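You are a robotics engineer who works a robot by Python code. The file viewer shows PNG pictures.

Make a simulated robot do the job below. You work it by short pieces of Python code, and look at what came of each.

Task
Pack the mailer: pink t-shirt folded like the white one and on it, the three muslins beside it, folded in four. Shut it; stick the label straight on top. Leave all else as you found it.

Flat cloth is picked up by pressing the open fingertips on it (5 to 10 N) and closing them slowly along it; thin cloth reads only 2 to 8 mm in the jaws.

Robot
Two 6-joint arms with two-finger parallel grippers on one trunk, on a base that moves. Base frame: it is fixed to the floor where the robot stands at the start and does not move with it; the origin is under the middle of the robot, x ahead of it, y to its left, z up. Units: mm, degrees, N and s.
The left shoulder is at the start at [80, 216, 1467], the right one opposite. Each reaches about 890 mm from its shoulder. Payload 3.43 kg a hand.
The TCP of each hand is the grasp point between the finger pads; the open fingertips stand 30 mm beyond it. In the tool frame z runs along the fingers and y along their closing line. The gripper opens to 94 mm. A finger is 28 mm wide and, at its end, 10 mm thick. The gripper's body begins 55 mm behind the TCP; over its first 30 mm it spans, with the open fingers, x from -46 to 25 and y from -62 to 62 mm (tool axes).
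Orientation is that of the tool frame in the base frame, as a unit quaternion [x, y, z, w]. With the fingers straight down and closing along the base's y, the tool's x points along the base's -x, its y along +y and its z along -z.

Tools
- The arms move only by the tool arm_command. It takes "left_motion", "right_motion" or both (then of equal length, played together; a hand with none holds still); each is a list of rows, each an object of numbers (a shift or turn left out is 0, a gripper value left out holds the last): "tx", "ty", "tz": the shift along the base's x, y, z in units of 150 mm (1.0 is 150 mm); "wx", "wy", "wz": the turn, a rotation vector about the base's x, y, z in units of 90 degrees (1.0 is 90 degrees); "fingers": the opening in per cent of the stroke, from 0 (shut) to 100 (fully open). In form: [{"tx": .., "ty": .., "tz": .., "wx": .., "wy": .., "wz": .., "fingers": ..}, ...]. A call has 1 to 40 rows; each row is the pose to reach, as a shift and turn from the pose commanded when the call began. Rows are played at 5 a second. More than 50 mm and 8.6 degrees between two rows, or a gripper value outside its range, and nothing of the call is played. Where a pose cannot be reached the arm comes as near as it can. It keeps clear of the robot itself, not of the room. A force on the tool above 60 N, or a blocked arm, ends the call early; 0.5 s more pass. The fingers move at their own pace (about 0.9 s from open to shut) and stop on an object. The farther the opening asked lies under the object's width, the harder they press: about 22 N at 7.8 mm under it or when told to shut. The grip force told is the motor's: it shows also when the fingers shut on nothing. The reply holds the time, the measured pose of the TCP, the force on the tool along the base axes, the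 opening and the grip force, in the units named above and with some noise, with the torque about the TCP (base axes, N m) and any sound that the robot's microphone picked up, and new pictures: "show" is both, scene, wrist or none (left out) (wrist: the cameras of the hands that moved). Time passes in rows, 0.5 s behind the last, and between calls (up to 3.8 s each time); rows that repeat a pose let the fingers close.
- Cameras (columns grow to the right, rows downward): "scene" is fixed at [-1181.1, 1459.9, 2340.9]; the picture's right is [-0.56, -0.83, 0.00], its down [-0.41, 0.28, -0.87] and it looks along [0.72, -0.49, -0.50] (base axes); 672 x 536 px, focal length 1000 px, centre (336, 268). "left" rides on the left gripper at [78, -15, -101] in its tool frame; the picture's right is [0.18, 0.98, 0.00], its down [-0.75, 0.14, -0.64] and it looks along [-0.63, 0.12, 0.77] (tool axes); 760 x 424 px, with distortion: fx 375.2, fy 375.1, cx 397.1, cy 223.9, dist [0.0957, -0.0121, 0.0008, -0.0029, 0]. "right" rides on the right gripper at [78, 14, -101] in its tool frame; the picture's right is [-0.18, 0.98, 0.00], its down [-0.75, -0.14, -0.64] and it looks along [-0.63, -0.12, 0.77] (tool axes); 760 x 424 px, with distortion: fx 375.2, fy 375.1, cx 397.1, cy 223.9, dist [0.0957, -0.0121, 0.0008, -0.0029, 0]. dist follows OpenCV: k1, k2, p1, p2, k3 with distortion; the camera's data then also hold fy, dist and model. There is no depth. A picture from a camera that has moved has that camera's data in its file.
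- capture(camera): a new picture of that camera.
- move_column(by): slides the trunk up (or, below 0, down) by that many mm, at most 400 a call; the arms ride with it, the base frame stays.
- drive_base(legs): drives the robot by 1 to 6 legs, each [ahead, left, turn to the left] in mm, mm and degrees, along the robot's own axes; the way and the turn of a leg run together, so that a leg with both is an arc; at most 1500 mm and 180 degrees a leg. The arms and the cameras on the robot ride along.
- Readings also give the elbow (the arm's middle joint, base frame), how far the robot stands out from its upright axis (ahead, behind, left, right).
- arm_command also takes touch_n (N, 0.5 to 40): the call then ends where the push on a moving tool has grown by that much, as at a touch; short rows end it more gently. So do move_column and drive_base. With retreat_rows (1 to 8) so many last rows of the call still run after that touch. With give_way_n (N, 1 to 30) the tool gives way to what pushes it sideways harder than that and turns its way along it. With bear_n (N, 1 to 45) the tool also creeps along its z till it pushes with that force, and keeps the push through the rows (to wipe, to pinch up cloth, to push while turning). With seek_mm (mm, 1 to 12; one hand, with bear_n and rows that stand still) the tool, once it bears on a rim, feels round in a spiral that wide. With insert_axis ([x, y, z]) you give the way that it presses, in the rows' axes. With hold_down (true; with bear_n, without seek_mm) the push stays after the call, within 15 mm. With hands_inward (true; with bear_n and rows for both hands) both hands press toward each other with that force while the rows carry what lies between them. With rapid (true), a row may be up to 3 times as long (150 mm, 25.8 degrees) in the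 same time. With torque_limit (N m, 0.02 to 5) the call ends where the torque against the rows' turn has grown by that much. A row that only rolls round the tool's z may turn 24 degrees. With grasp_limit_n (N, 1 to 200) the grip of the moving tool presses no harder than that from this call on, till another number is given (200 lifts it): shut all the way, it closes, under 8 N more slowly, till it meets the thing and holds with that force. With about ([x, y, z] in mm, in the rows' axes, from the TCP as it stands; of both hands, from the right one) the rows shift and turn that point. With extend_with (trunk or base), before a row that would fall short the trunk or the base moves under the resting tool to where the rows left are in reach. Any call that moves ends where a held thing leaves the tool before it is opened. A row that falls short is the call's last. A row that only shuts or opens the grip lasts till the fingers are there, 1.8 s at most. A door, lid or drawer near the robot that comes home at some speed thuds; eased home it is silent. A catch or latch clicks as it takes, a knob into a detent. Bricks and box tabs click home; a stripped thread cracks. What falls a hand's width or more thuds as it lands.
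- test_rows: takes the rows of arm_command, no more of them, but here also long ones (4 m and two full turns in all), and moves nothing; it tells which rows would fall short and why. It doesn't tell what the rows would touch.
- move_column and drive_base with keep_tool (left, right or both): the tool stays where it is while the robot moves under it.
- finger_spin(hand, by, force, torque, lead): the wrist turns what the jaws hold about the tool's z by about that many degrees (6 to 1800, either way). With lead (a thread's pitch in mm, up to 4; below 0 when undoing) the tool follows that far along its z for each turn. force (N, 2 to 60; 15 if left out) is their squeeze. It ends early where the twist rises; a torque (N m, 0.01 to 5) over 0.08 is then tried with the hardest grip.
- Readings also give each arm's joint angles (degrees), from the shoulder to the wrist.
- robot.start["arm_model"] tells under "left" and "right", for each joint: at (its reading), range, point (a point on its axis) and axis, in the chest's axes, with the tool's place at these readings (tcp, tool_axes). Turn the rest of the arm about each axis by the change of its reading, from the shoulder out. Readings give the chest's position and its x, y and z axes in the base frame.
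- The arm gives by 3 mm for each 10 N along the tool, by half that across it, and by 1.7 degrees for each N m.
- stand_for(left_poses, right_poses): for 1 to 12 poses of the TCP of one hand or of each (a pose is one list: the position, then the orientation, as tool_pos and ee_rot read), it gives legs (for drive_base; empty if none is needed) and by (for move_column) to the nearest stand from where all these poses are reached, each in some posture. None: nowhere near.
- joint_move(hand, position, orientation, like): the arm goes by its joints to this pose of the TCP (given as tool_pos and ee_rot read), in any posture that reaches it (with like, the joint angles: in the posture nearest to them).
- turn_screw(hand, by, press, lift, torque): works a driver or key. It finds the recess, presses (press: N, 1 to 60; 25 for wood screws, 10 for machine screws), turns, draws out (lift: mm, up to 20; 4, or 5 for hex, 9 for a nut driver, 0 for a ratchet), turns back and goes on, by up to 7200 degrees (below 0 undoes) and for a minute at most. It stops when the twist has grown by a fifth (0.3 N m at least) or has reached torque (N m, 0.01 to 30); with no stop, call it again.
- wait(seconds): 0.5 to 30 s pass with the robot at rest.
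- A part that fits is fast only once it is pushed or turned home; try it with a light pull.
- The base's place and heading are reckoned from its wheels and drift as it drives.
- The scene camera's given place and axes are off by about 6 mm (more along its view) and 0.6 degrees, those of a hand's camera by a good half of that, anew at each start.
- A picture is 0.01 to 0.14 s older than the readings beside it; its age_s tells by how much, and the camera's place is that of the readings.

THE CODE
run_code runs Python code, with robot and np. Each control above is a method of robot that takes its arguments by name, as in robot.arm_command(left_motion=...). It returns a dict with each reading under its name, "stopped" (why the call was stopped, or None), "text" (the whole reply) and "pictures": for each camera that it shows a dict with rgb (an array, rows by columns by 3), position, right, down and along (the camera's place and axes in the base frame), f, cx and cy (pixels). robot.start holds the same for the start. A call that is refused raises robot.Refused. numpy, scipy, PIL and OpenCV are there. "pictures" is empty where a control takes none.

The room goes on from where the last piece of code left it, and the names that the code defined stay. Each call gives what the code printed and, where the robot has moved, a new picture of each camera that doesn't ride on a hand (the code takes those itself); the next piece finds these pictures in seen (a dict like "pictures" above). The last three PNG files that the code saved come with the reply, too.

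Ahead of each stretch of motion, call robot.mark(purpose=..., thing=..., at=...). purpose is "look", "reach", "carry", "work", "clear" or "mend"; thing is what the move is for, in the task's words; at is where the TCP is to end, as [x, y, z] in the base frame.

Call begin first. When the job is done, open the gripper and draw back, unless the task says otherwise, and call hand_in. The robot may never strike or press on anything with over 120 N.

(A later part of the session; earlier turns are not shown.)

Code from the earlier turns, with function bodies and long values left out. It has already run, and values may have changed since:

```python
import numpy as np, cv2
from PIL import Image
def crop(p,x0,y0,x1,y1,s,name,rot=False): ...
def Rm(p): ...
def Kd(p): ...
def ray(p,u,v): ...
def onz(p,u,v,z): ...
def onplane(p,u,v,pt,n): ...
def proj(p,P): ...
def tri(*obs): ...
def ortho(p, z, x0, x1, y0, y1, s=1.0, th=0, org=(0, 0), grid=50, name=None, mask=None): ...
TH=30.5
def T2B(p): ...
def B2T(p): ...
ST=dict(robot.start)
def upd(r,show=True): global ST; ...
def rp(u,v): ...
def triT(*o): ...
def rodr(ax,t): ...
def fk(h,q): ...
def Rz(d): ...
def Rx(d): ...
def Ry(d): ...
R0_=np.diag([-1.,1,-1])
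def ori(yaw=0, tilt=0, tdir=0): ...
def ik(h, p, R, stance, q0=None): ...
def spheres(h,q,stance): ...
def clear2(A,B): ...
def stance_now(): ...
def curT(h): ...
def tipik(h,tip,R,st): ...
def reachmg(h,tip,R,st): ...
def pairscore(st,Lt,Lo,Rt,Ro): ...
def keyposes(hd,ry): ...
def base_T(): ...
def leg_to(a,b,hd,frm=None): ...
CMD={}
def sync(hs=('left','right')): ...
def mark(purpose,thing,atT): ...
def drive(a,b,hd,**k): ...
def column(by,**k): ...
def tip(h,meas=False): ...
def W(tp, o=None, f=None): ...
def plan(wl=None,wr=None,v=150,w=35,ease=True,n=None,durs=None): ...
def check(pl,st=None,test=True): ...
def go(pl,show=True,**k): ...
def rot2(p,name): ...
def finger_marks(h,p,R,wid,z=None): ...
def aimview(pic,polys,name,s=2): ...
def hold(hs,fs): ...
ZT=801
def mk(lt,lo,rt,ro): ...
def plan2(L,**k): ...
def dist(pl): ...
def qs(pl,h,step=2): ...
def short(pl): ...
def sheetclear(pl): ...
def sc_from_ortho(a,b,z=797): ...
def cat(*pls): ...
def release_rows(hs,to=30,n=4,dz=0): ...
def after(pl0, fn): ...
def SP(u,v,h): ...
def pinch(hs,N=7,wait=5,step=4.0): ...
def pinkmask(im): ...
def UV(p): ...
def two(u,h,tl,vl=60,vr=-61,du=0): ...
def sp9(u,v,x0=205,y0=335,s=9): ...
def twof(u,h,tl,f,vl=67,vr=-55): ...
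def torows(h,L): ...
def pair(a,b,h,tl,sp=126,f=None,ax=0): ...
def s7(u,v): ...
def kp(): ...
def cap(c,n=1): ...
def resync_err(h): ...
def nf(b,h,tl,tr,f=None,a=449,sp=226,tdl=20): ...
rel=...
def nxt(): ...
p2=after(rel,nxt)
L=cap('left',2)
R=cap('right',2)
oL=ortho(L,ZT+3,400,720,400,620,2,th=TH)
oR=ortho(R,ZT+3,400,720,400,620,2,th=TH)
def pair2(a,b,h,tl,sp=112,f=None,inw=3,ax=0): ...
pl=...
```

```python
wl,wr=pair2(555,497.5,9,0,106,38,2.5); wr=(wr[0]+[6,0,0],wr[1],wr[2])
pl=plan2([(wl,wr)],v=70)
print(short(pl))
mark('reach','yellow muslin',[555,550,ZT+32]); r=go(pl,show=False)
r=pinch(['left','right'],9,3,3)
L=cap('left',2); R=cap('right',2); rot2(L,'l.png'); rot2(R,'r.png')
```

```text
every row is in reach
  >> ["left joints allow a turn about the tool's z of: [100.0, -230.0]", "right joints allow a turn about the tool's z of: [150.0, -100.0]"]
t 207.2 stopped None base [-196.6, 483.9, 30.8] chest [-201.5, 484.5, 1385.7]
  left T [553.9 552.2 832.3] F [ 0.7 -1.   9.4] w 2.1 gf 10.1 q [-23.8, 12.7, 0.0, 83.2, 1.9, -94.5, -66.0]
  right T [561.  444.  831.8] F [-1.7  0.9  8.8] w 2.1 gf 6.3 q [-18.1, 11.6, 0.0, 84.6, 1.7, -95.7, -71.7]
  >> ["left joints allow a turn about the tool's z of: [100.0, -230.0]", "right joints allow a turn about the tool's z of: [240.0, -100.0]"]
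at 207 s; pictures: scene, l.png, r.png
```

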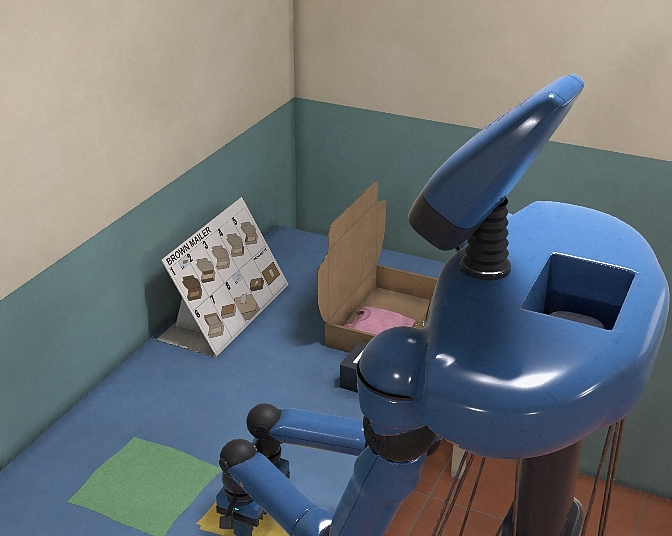

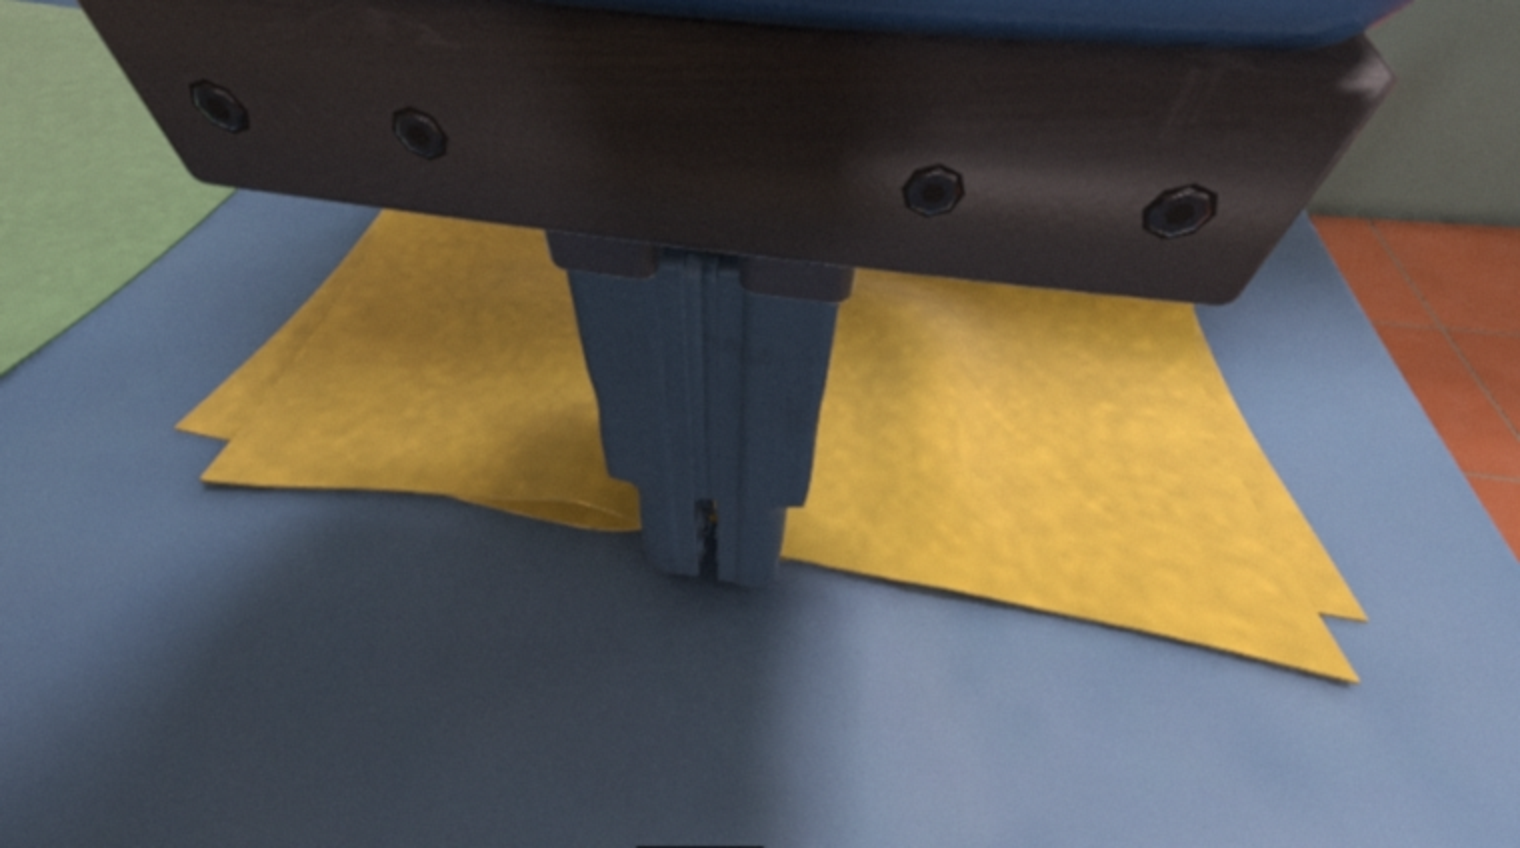

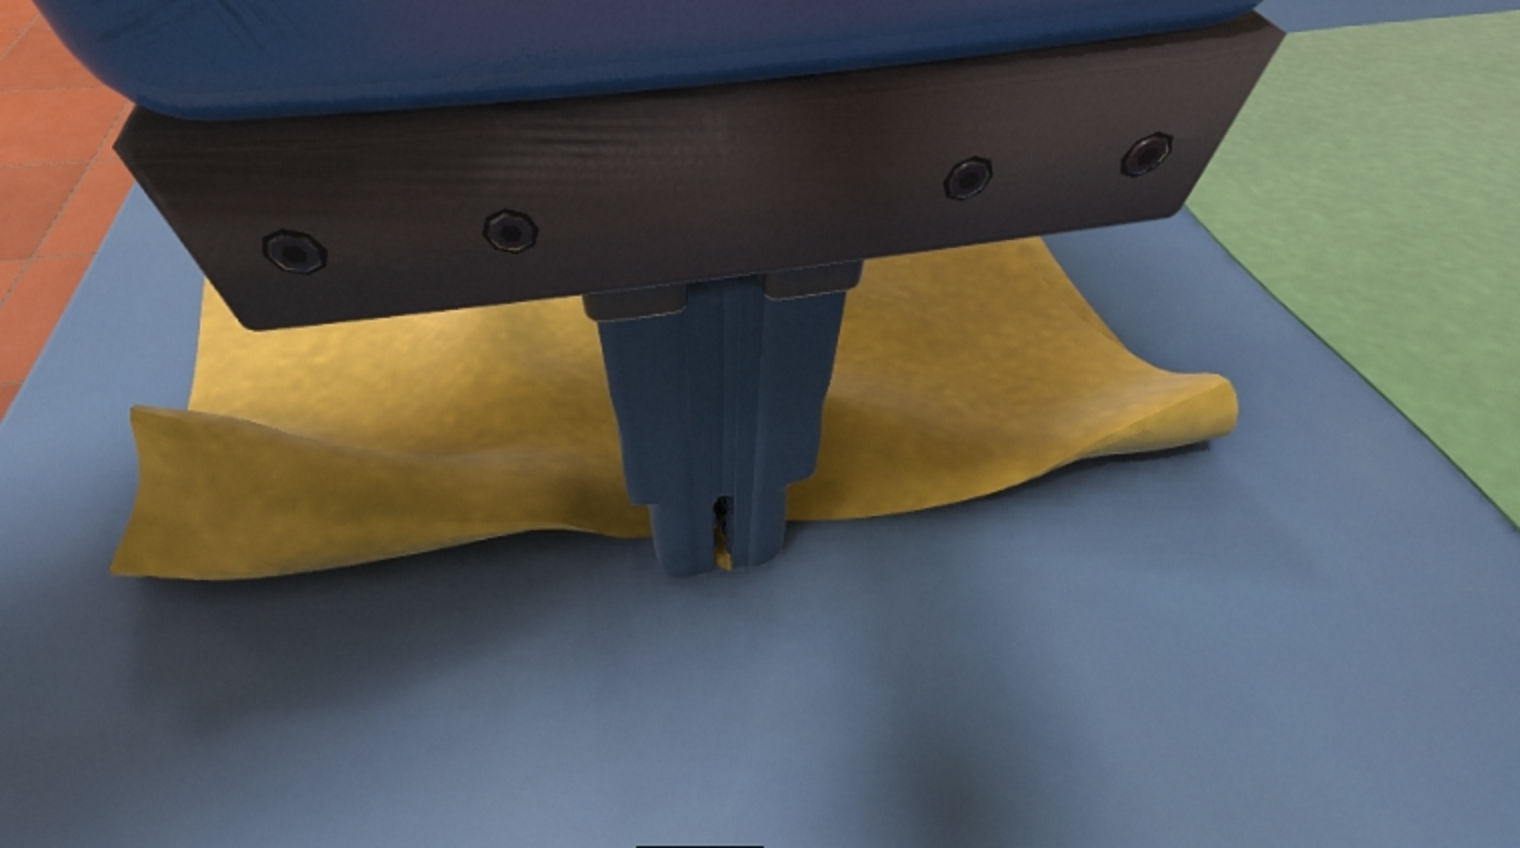

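```python
oL=ortho(L,ZT+3,400,720,400,620,2.4,th=TH); oR=ortho(R,ZT+3,400,720,400,620,2.4,th=TH)
Image.fromarray(np.hstack([oL,oR])).save('o.png')
crop(L,330,100,520,220,6,'l.png',rot=True); crop(R,300,100,500,220,6,'r.png',rot=True)
print({k:v for k,v in ST.items() if 'grip' in k})
```

```text
{'left_grip_width': 2.1, 'left_grip_force': 10.1, 'right_grip_width': 2.1, 'right_grip_force': 6.3}
at 207 s; pictures: o.png, l.png, r.png
```

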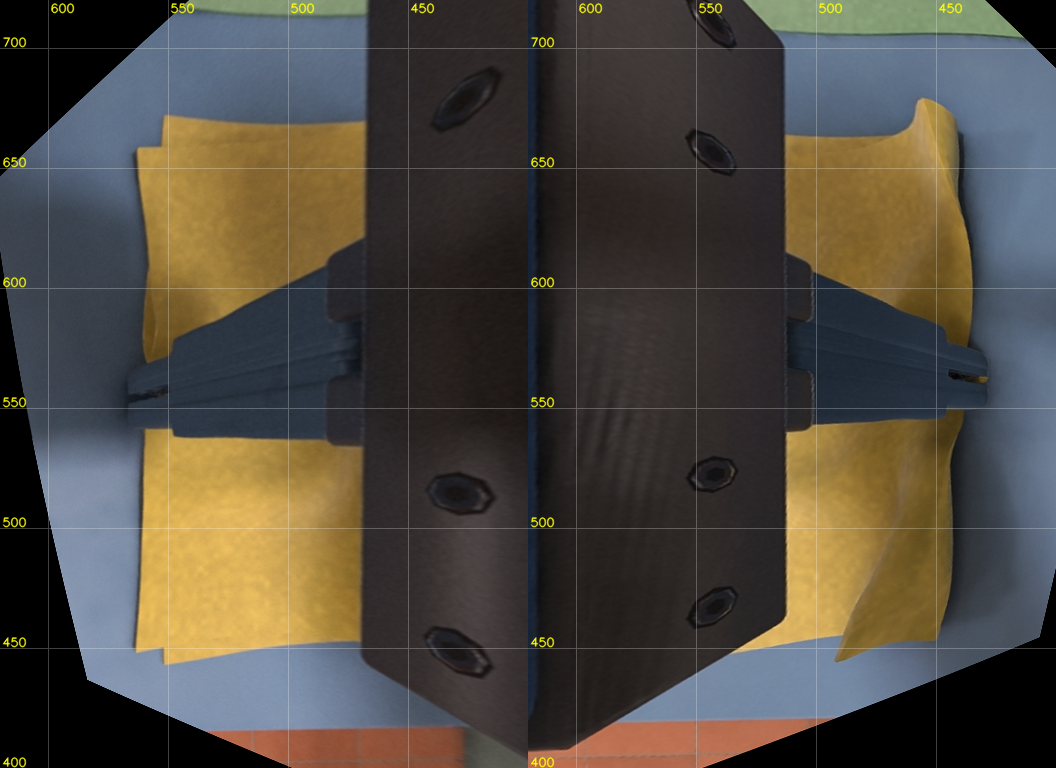

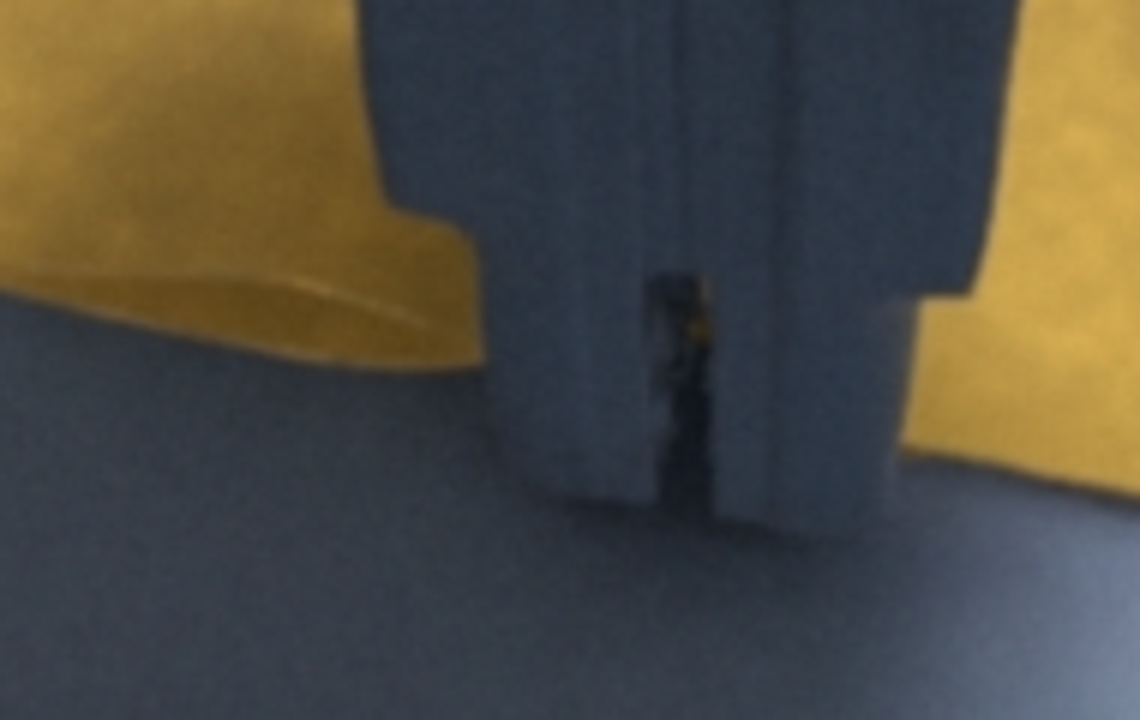

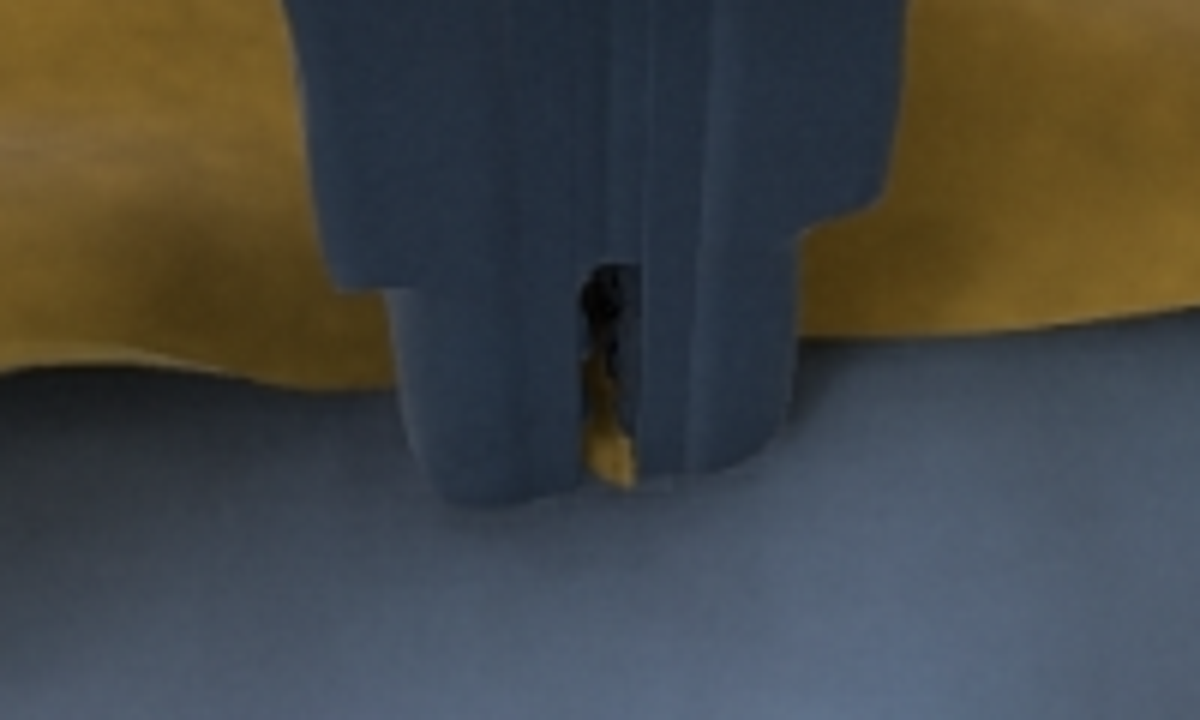

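```python
wl,wr=pair2(556,498,32,0,106,0,2.5); wr=(wr[0]+[4,0,0],wr[1],wr[2])
pl=plan2([(wl,wr)],v=50)
mark('work','yellow muslin',[556,551,ZT+62]); r=go(pl)
L=cap('left',2); R=cap('right',2); rot2(L,'l.png'); rot2(R,'r.png')
```

```text
t 208.9 stopped None base [-196.6, 483.9, 30.8] chest [-199.7, 485.5, 1385.7]
  left T [556.8 552.9 858.3] F [ 1.4 -1.8 -1.2] w 2.1 gf 10.2 q [-23.3, 13.6, 0.0, 86.8, 2.6, -99.9, -66.7]
  right T [559.7 443.5 857.8] F [-1.2  1.4 -1.3] w 2.1 gf 5.9 q [-17.8, 11.3, 0.0, 89.8, 2.4, -100.5, -71.3]
  >> ["left joints allow a turn about the tool's z of: [100.0, -230.0]", "right joints allow a turn about the tool's z of: [240.0, -100.0]"]
at 209 s; pictures: scene, l.png, r.png
```

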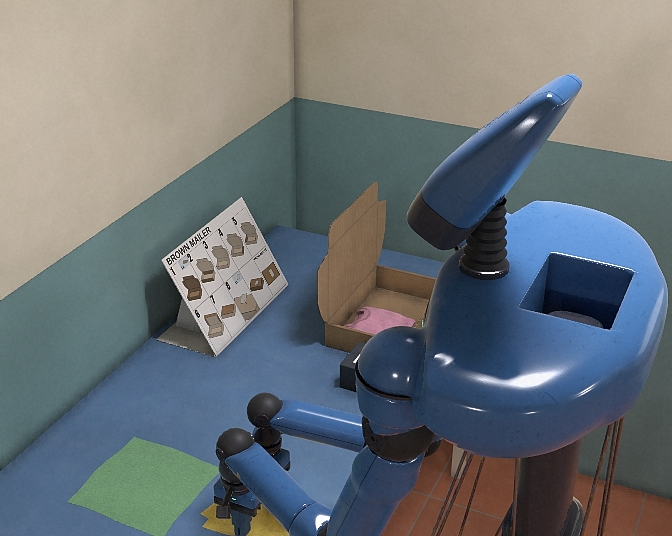

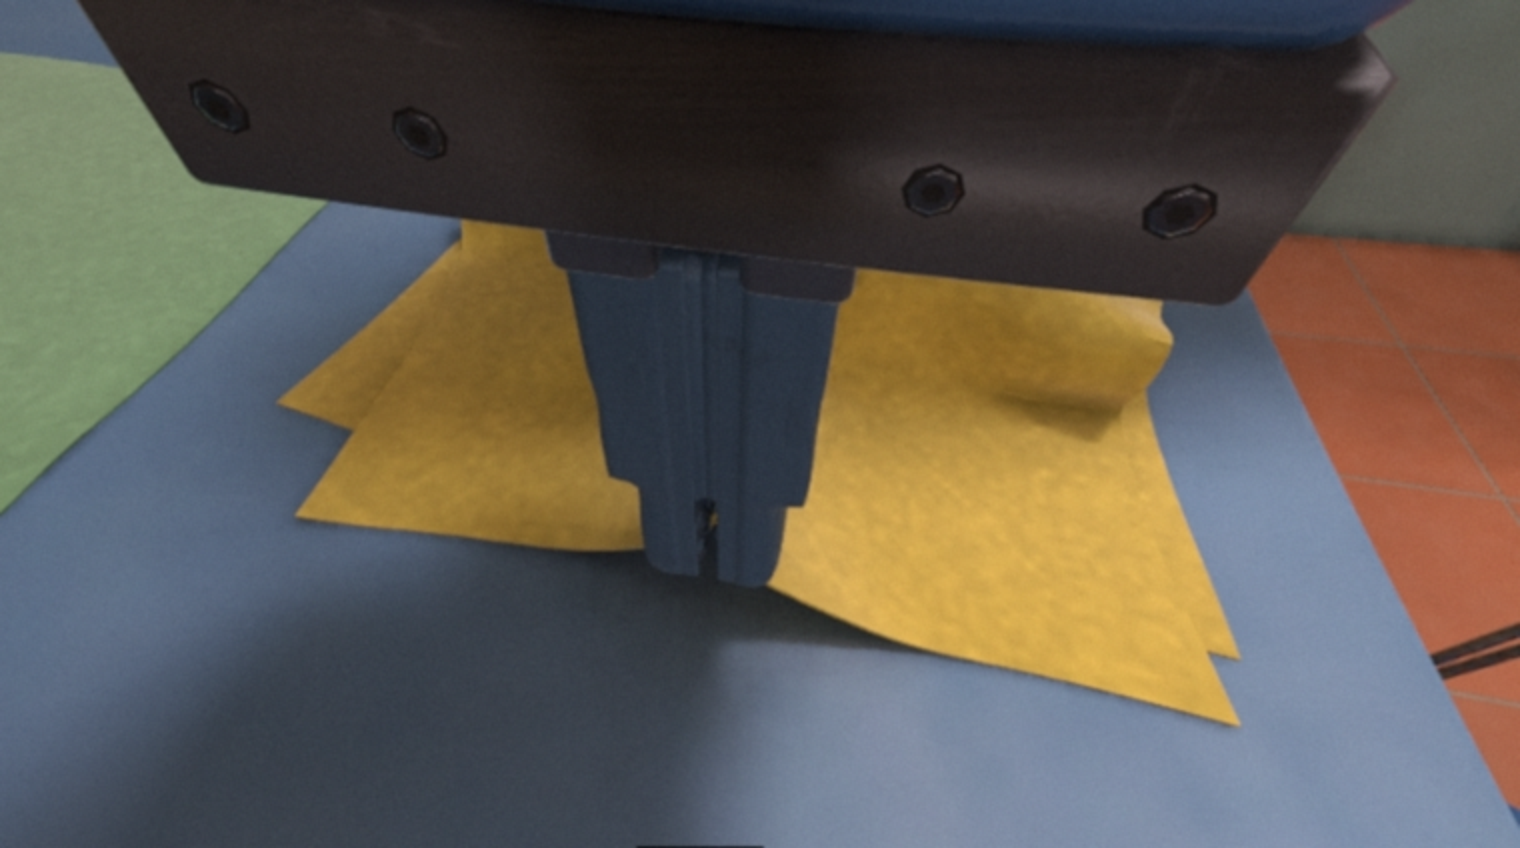

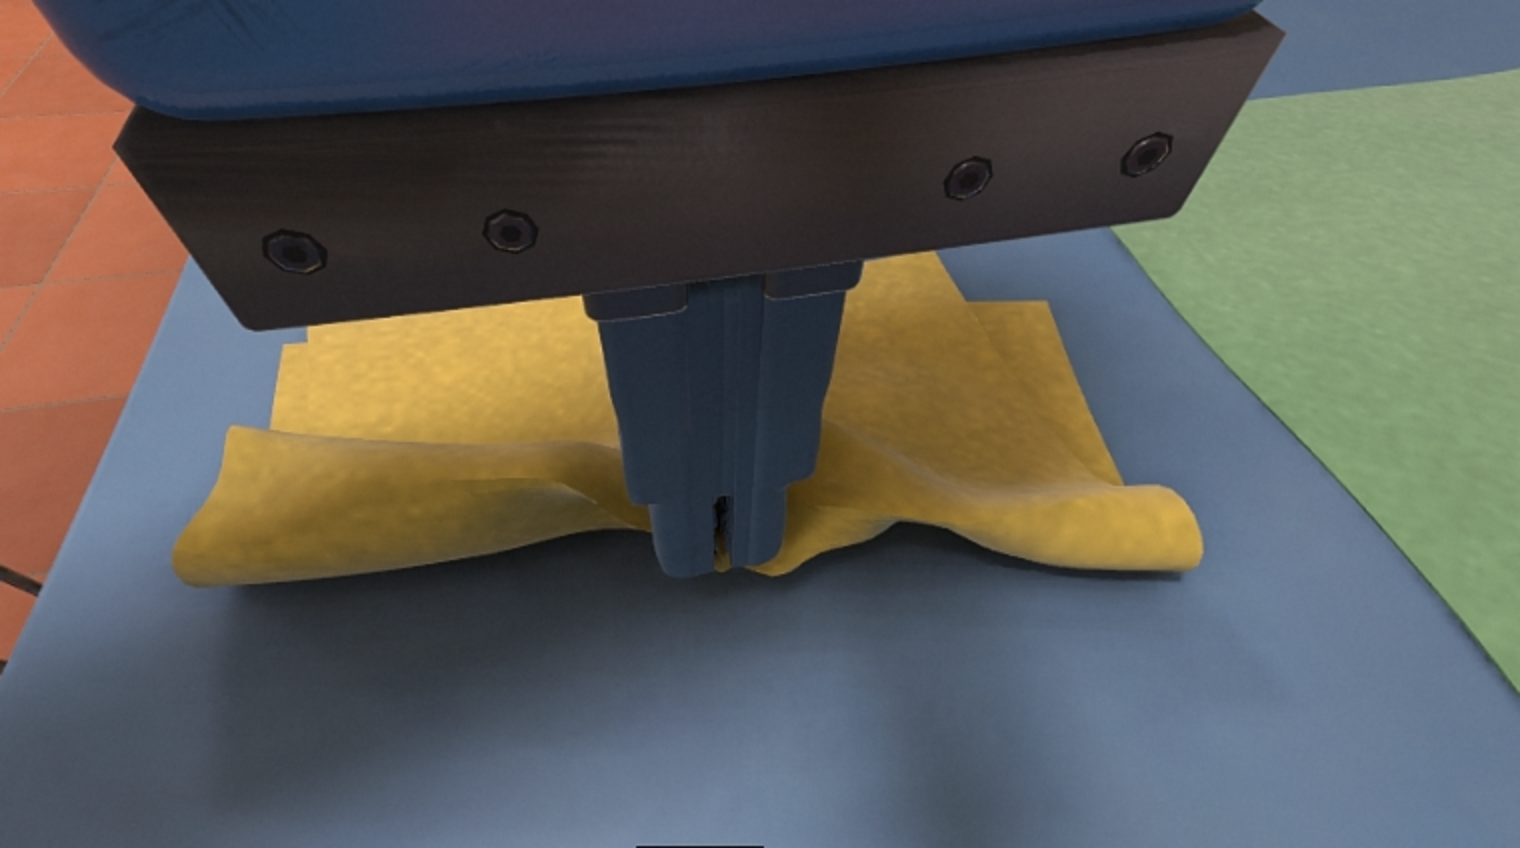

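```python
oL=ortho(L,ZT+2,400,720,390,610,2.4,th=TH); oR=ortho(R,ZT+2,400,720,390,610,2.4,th=TH)
Image.fromarray(np.hstack([oL,oR])).save('o.png')
for n,(u,v) in dict(Bfar=(278,403),Afar=(296,517),Bnear=(1241,659),Anear=(1240,725)).items(): print(n,B2T(onz(L,*rp(u,v),ZT+2)))
for n,(u,v) in dict(Bfar=(1047,301),Bnear=(283,345),loopfar=(1200,570),loopnear=(190,585)).items(): print(n,B2T(onz(R,*rp(u,v),ZT+2)))
```

```text
Bfar [680.4 522.6 803. ]
Afar [656.5 554.2 803. ]
Bnear [449.4 548.3 803. ]
Anear [453.3 562.2 803. ]
Bfar [675.4 514.6 803. ]
Bnear [451.9 540.6 803. ]
loopfar [664.3 424.5 803. ]
loopnear [447.7 464.1 803. ]
at 209 s; pictures: o.png
```

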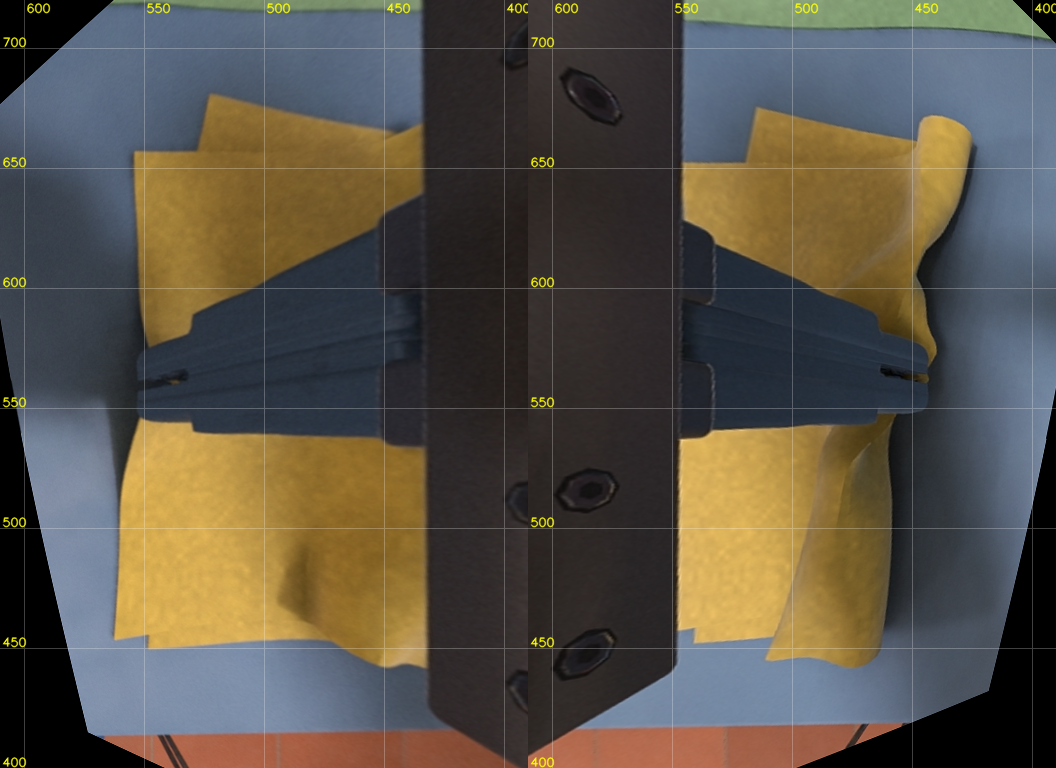

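```python
def pp(a,b,h,da=4,f=0,sp=106):
    wl,wr=pair2(a,b,h,0,sp,f,2.5); return wl,(wr[0]+[da,0,0],wr[1],wr[2])
pl=plan2([pp(558,482,24),pp(560,472,14),pp(560,474,8)],v=50)
mark('mend','yellow muslin',[560,527,ZT+32]); r=go(pl,show=False)
L=cap('left',2); R=cap('right',2); rot2(L,'l.png'); rot2(R,'r.png')
oL=ortho(L,ZT+2,400,720,380,600,2.4,th=TH); oR=ortho(R,ZT+2,400,720,380,600,2.4,th=TH)
Image.fromarray(np.hstack([oL,oR])).save('o.png')
```

```text
>> ["left joints allow a turn about the tool's z of: [100.0, -230.0]", "right joints allow a turn about the tool's z of: [240.0, -90.0]"]
at 210 s; pictures: scene, l.png, r.png, o.png
```

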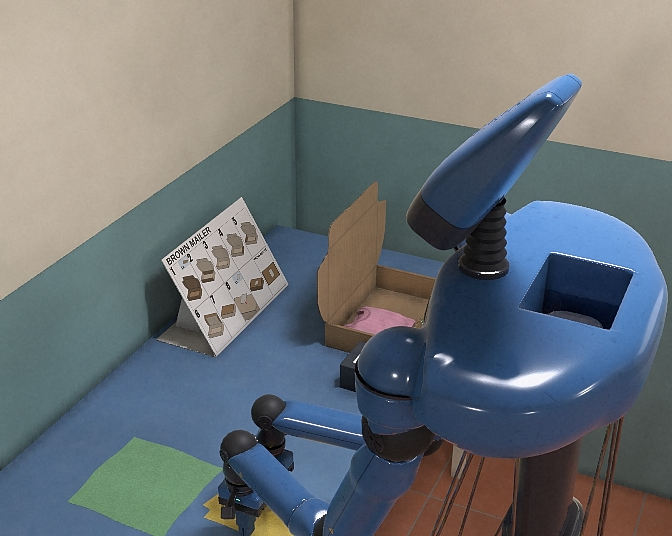

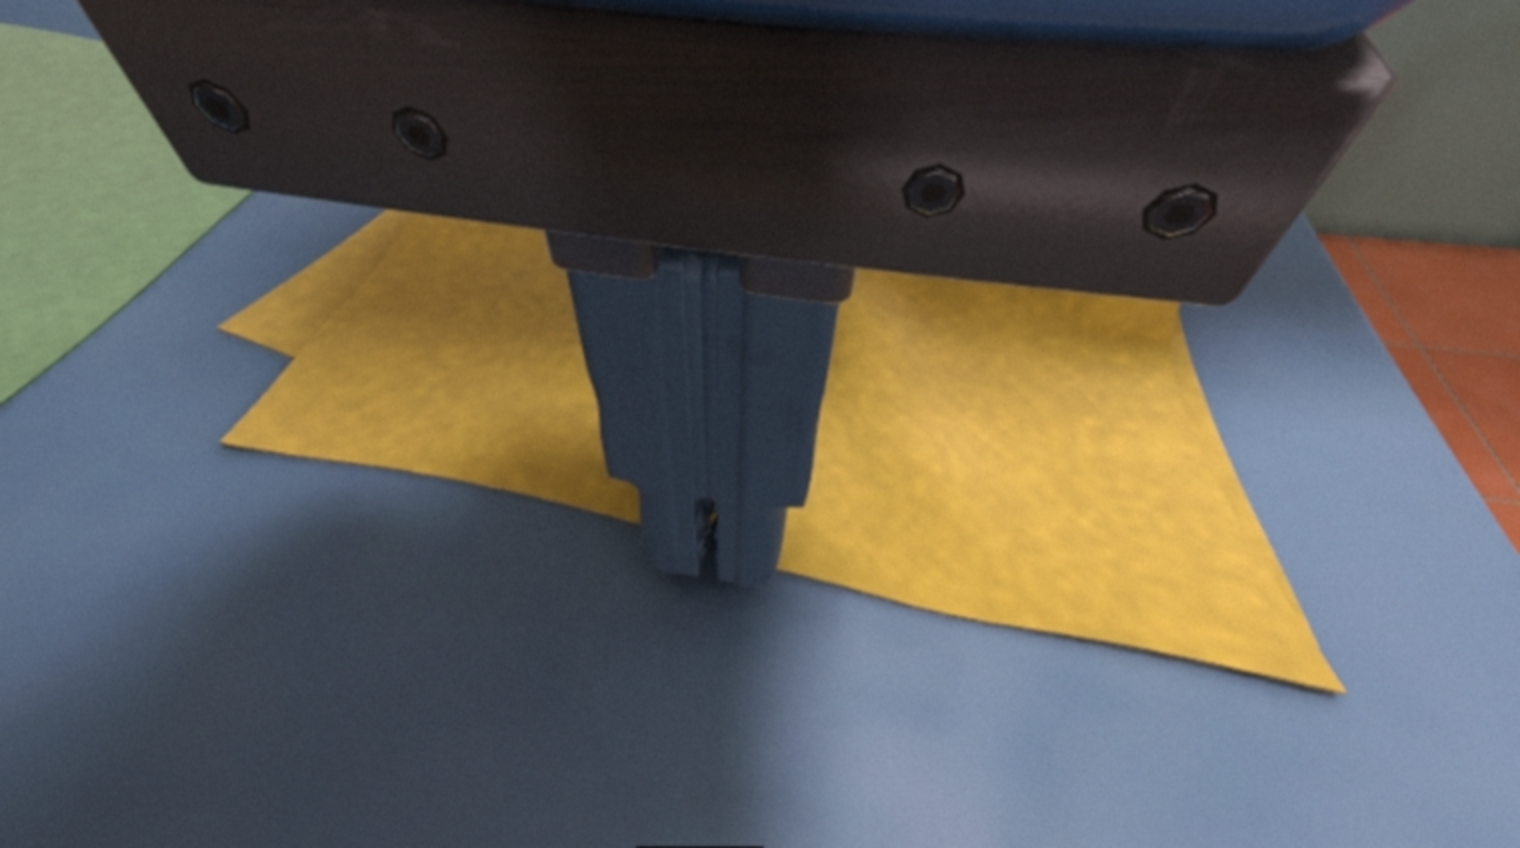

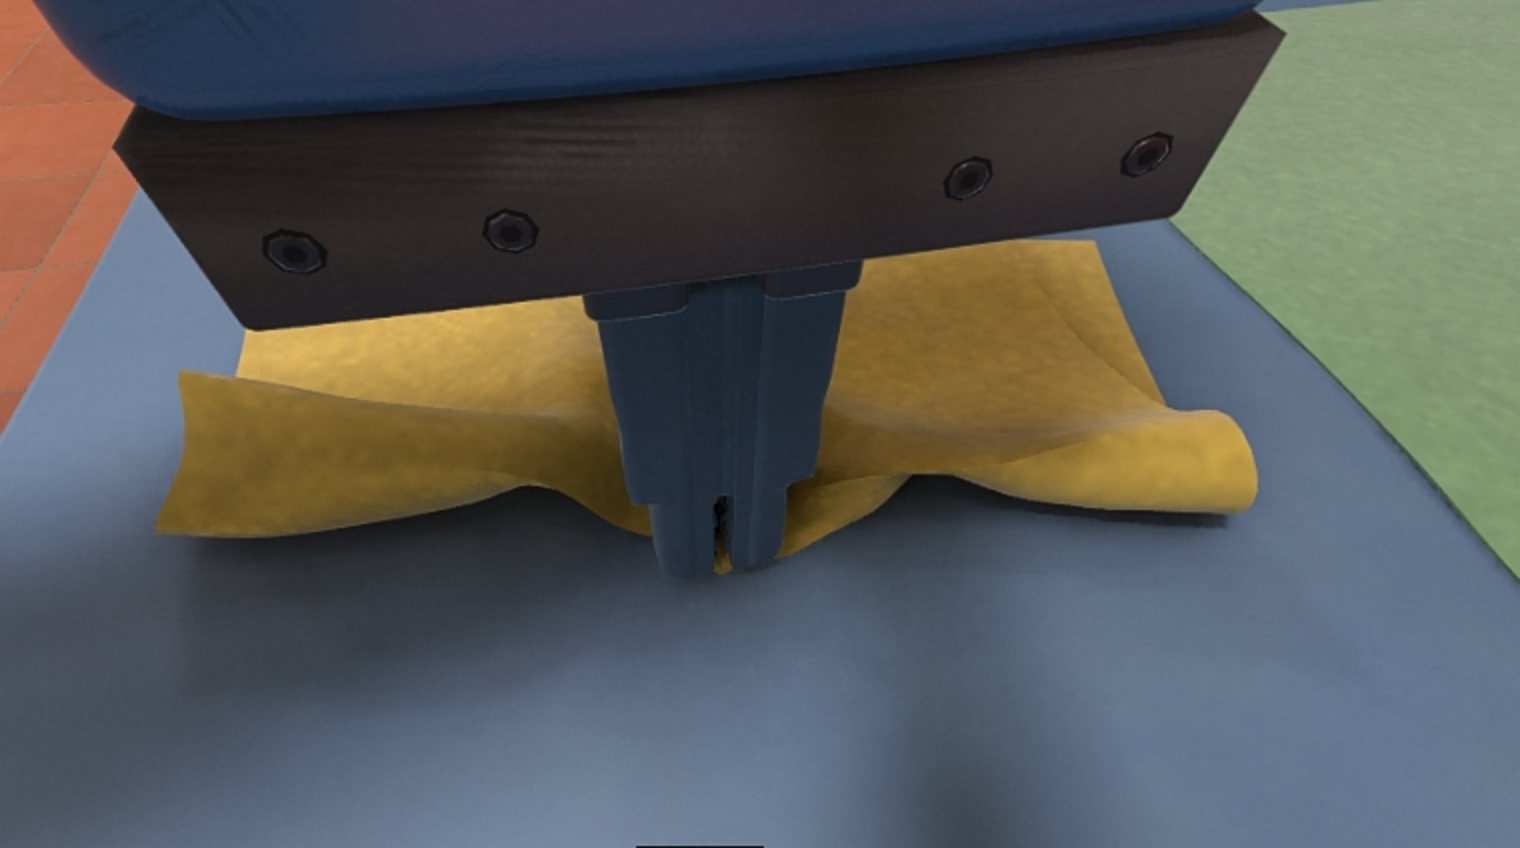

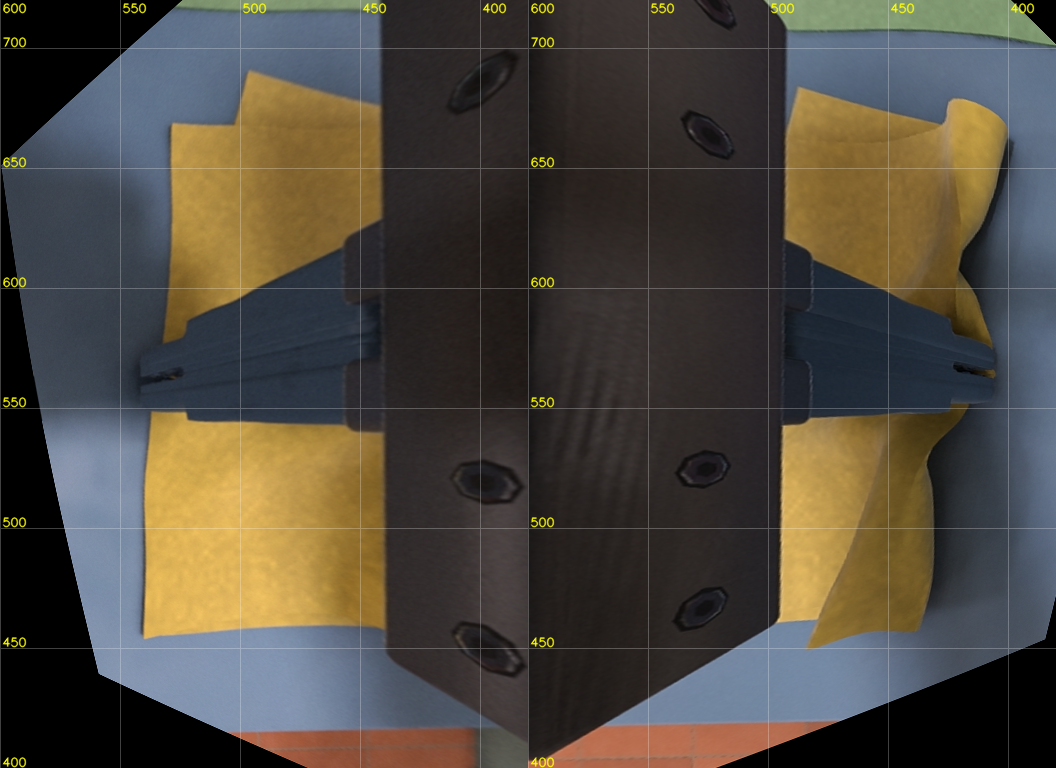

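```python
fs=[0,0]+list(np.linspace(4,48,12))
pl={h:[(CMD[h][0],CMD[h][1],f) for f in fs] for h in ('left','right')}
r=go(pl,bear_n=4)
pl=plan2([pp(560,474,20,f=48),pp(545,474,55,f=44,sp=112)],v=90)
mark('clear','yellow muslin',[545,530,ZT+85]); r=go(pl,show=False)
L=cap('left',2); R=cap('right',2); rot2(L,'l.png'); rot2(R,'r.png')
oL=ortho(L,ZT+2,400,720,380,600,2.4,th=TH); oR=ortho(R,ZT+2,400,720,380,600,2.4,th=TH)
Image.fromarray(np.hstack([oL,oR])).save('o.png')
```

```text
t 213.8 stopped None base [-196.6, 483.9, 30.8] chest [-200.6, 485.1, 1385.7]
  left T [560.  529.3 832.1] F [0.8 1.  5.2] w 47.2 gf 0.0 q [-26.0, 15.6, 0.0, 79.2, 2.2, -94.0, -64.1]
  right T [563.9 419.1 831.9] F [-0.8  0.6  2.6] w 47.2 gf 0.1 q [-14.4, 10.8, 0.0, 85.8, 2.6, -96.1, -74.9]
  >> ["left joints allow a turn about the tool's z of: [100.0, -230.0]", "right joints allow a turn about the tool's z of: [240.0, -90.0]"]
  >> ["left joints allow a turn about the tool's z of: [110.0, -230.0]", "right joints allow a turn about the tool's z of: [240.0, -90.0]"]
at 215 s; pictures: scene, l.png, r.png, o.png
```

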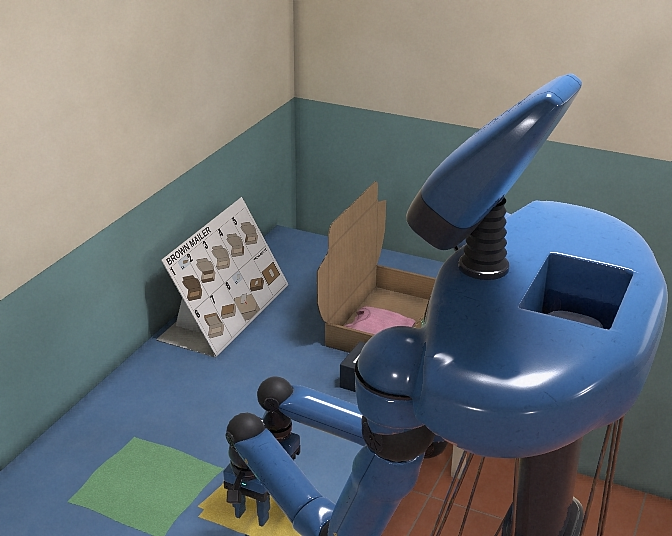

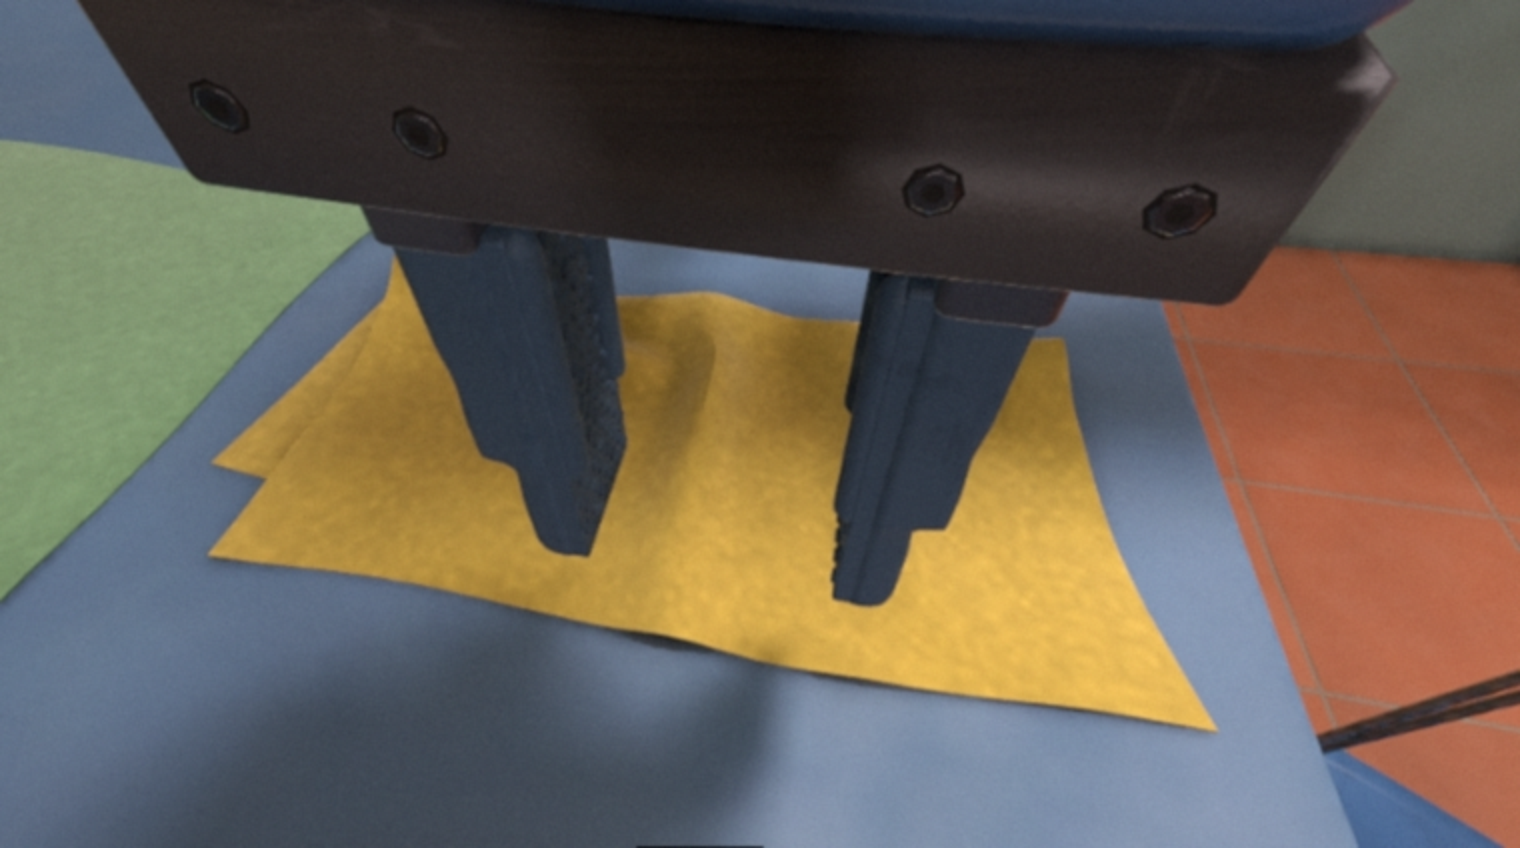

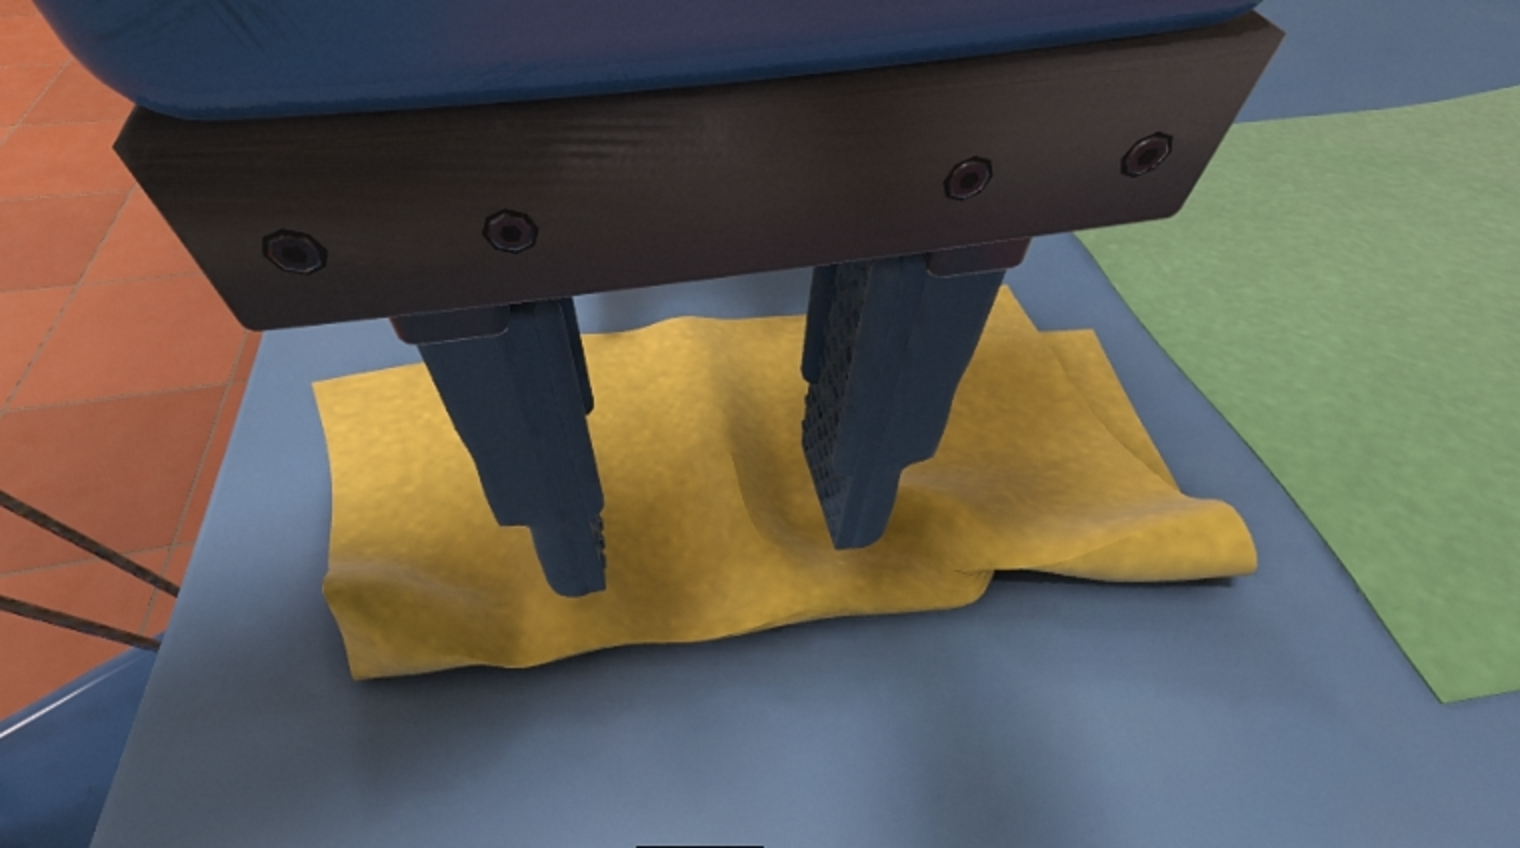

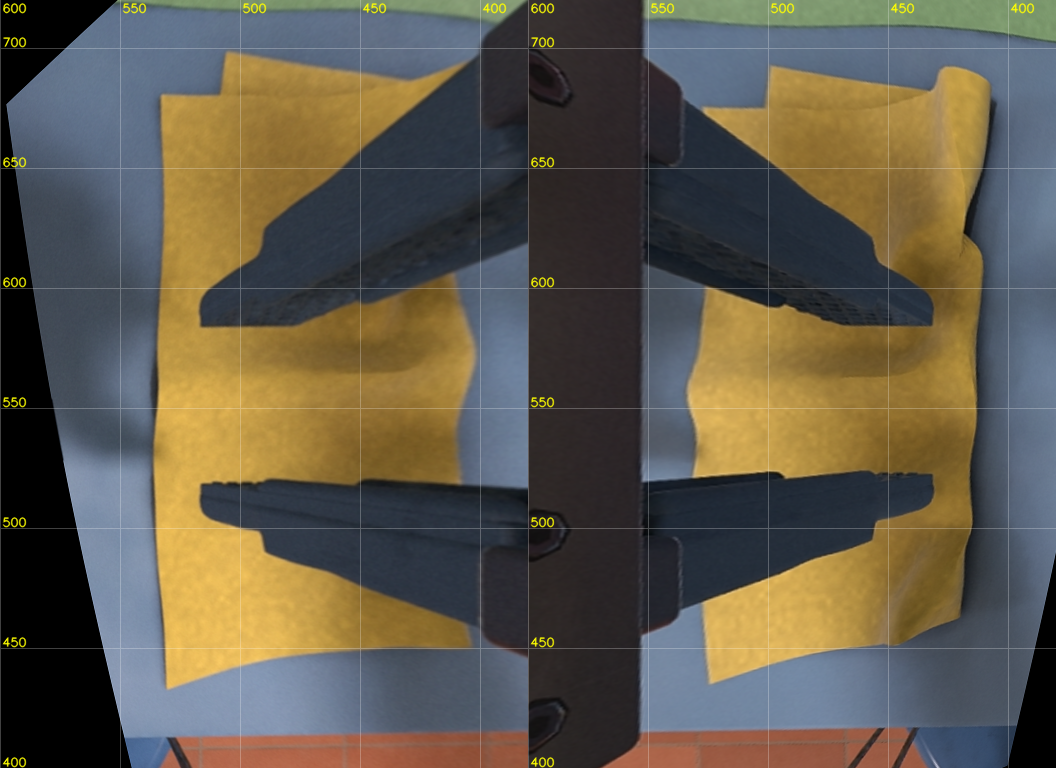

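```python
L=cap('left',12); R=cap('right',12)
def enh(p,a0,a1,b0,b1,s=4,z=ZT+3,sig=25,g=8):
    o=ortho(p,z,a0,a1,b0,b1,s,th=TH,grid=0).astype(np.float32)
    y=o.mean(2); y=cv2.GaussianBlur(y,(0,0),3); d=y-cv2.GaussianBlur(y,(0,0),sig)
    im=np.clip(128+g*d,0,255).astype(np.uint8); im=cv2.cvtColor(im,cv2.COLOR_GRAY2RGB)
    for ga in range(int(np.ceil(a0/20))*20,a1,20): cv2.putText(im,str(ga),(0,int((a1-ga)*s)+4),0,.4,(255,255,0),1)
    for gb in range(int(np.ceil(b0/20))*20,b1,20): cv2.putText(im,str(gb),(int((b1-gb)*s)-12,12),0,.4,(255,255,0),1)
    return im
Image.fromarray(np.hstack([enh(L,415,540,395,550),enh(R,415,540,395,550)])).save('o.png')
```

```text
at 215 s; pictures: o.png
```

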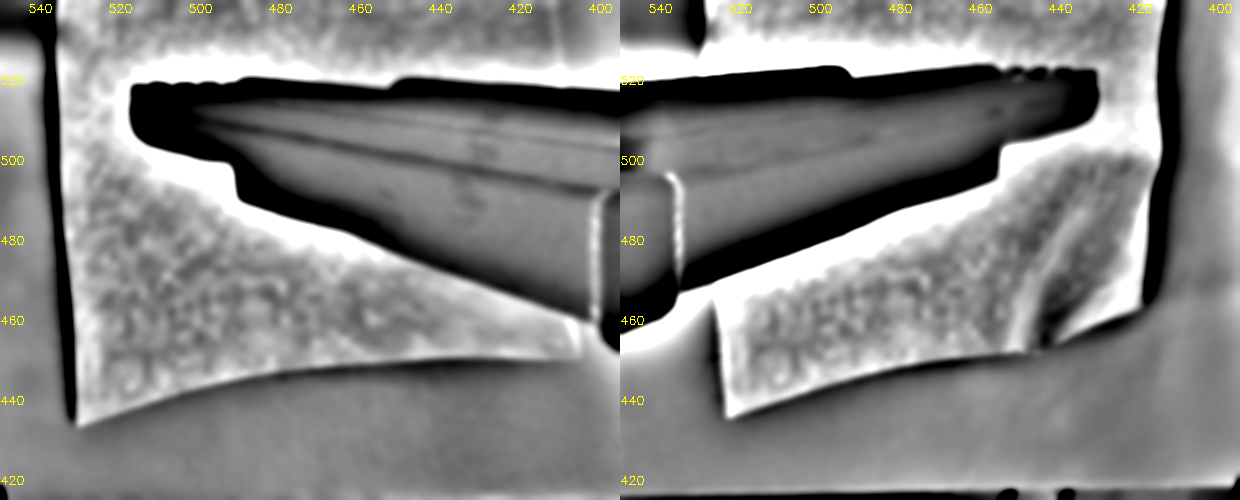

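```python
def side(h,a,b,ht,tl=0,inw=0,f=None,ax=0):
    s=1 if h=='left' else -1
    R=Rz(ax)@rodr(np.array([0,-1.,0]),np.radians(tl))@rodr(np.array([-s*1.,0,0]),np.radians(inw))@Rz(-s*90)@R0_
    return W([a,b,ZT+ht],R,f)
for bl,br,il,ir in((519,421,0,6),(519,421,1,8),(519,419,0,8),(519,415,0,6)):
    pl=plan2([(side('left',470,bl+4,45,0,il,30),side('right',490,br-2,45,2,ir,32)),(side('left',437,bl,9,0,il,30),side('right',464,br,12,3,ir,32))],v=120)
    print(bl,br,il,ir); check(pl)
```

```text
519 421 0 6
left N 7 min margin 9 at 1 max step 22.1 0.7
right N 7 min margin 9 at 0 max step 19.1 1.2
min arm clearance 15 at 6
every row is in reach
519 421 1 8
left N 7 min margin 9 at 1 max step 22.1 0.4
right N 7 min margin 9 at 0 max step 19.1 1.7
min arm clearance 24 at 6
every row is in reach
519 419 0 8
left N 7 min margin 9 at 1 max step 22.1 0.7
right N 7 min margin 9 at 0 max step 19.1 1.7
min arm clearance 21 at 6
every row is in reach
519 415 0 6
left N 7 min margin 9 at 1 max step 22.1 0.7
right N 7 min margin 9 at 0 max step 19.1 1.2
min arm clearance 21 at 6
every row is in reach
at 215 s; pictures: scene
```

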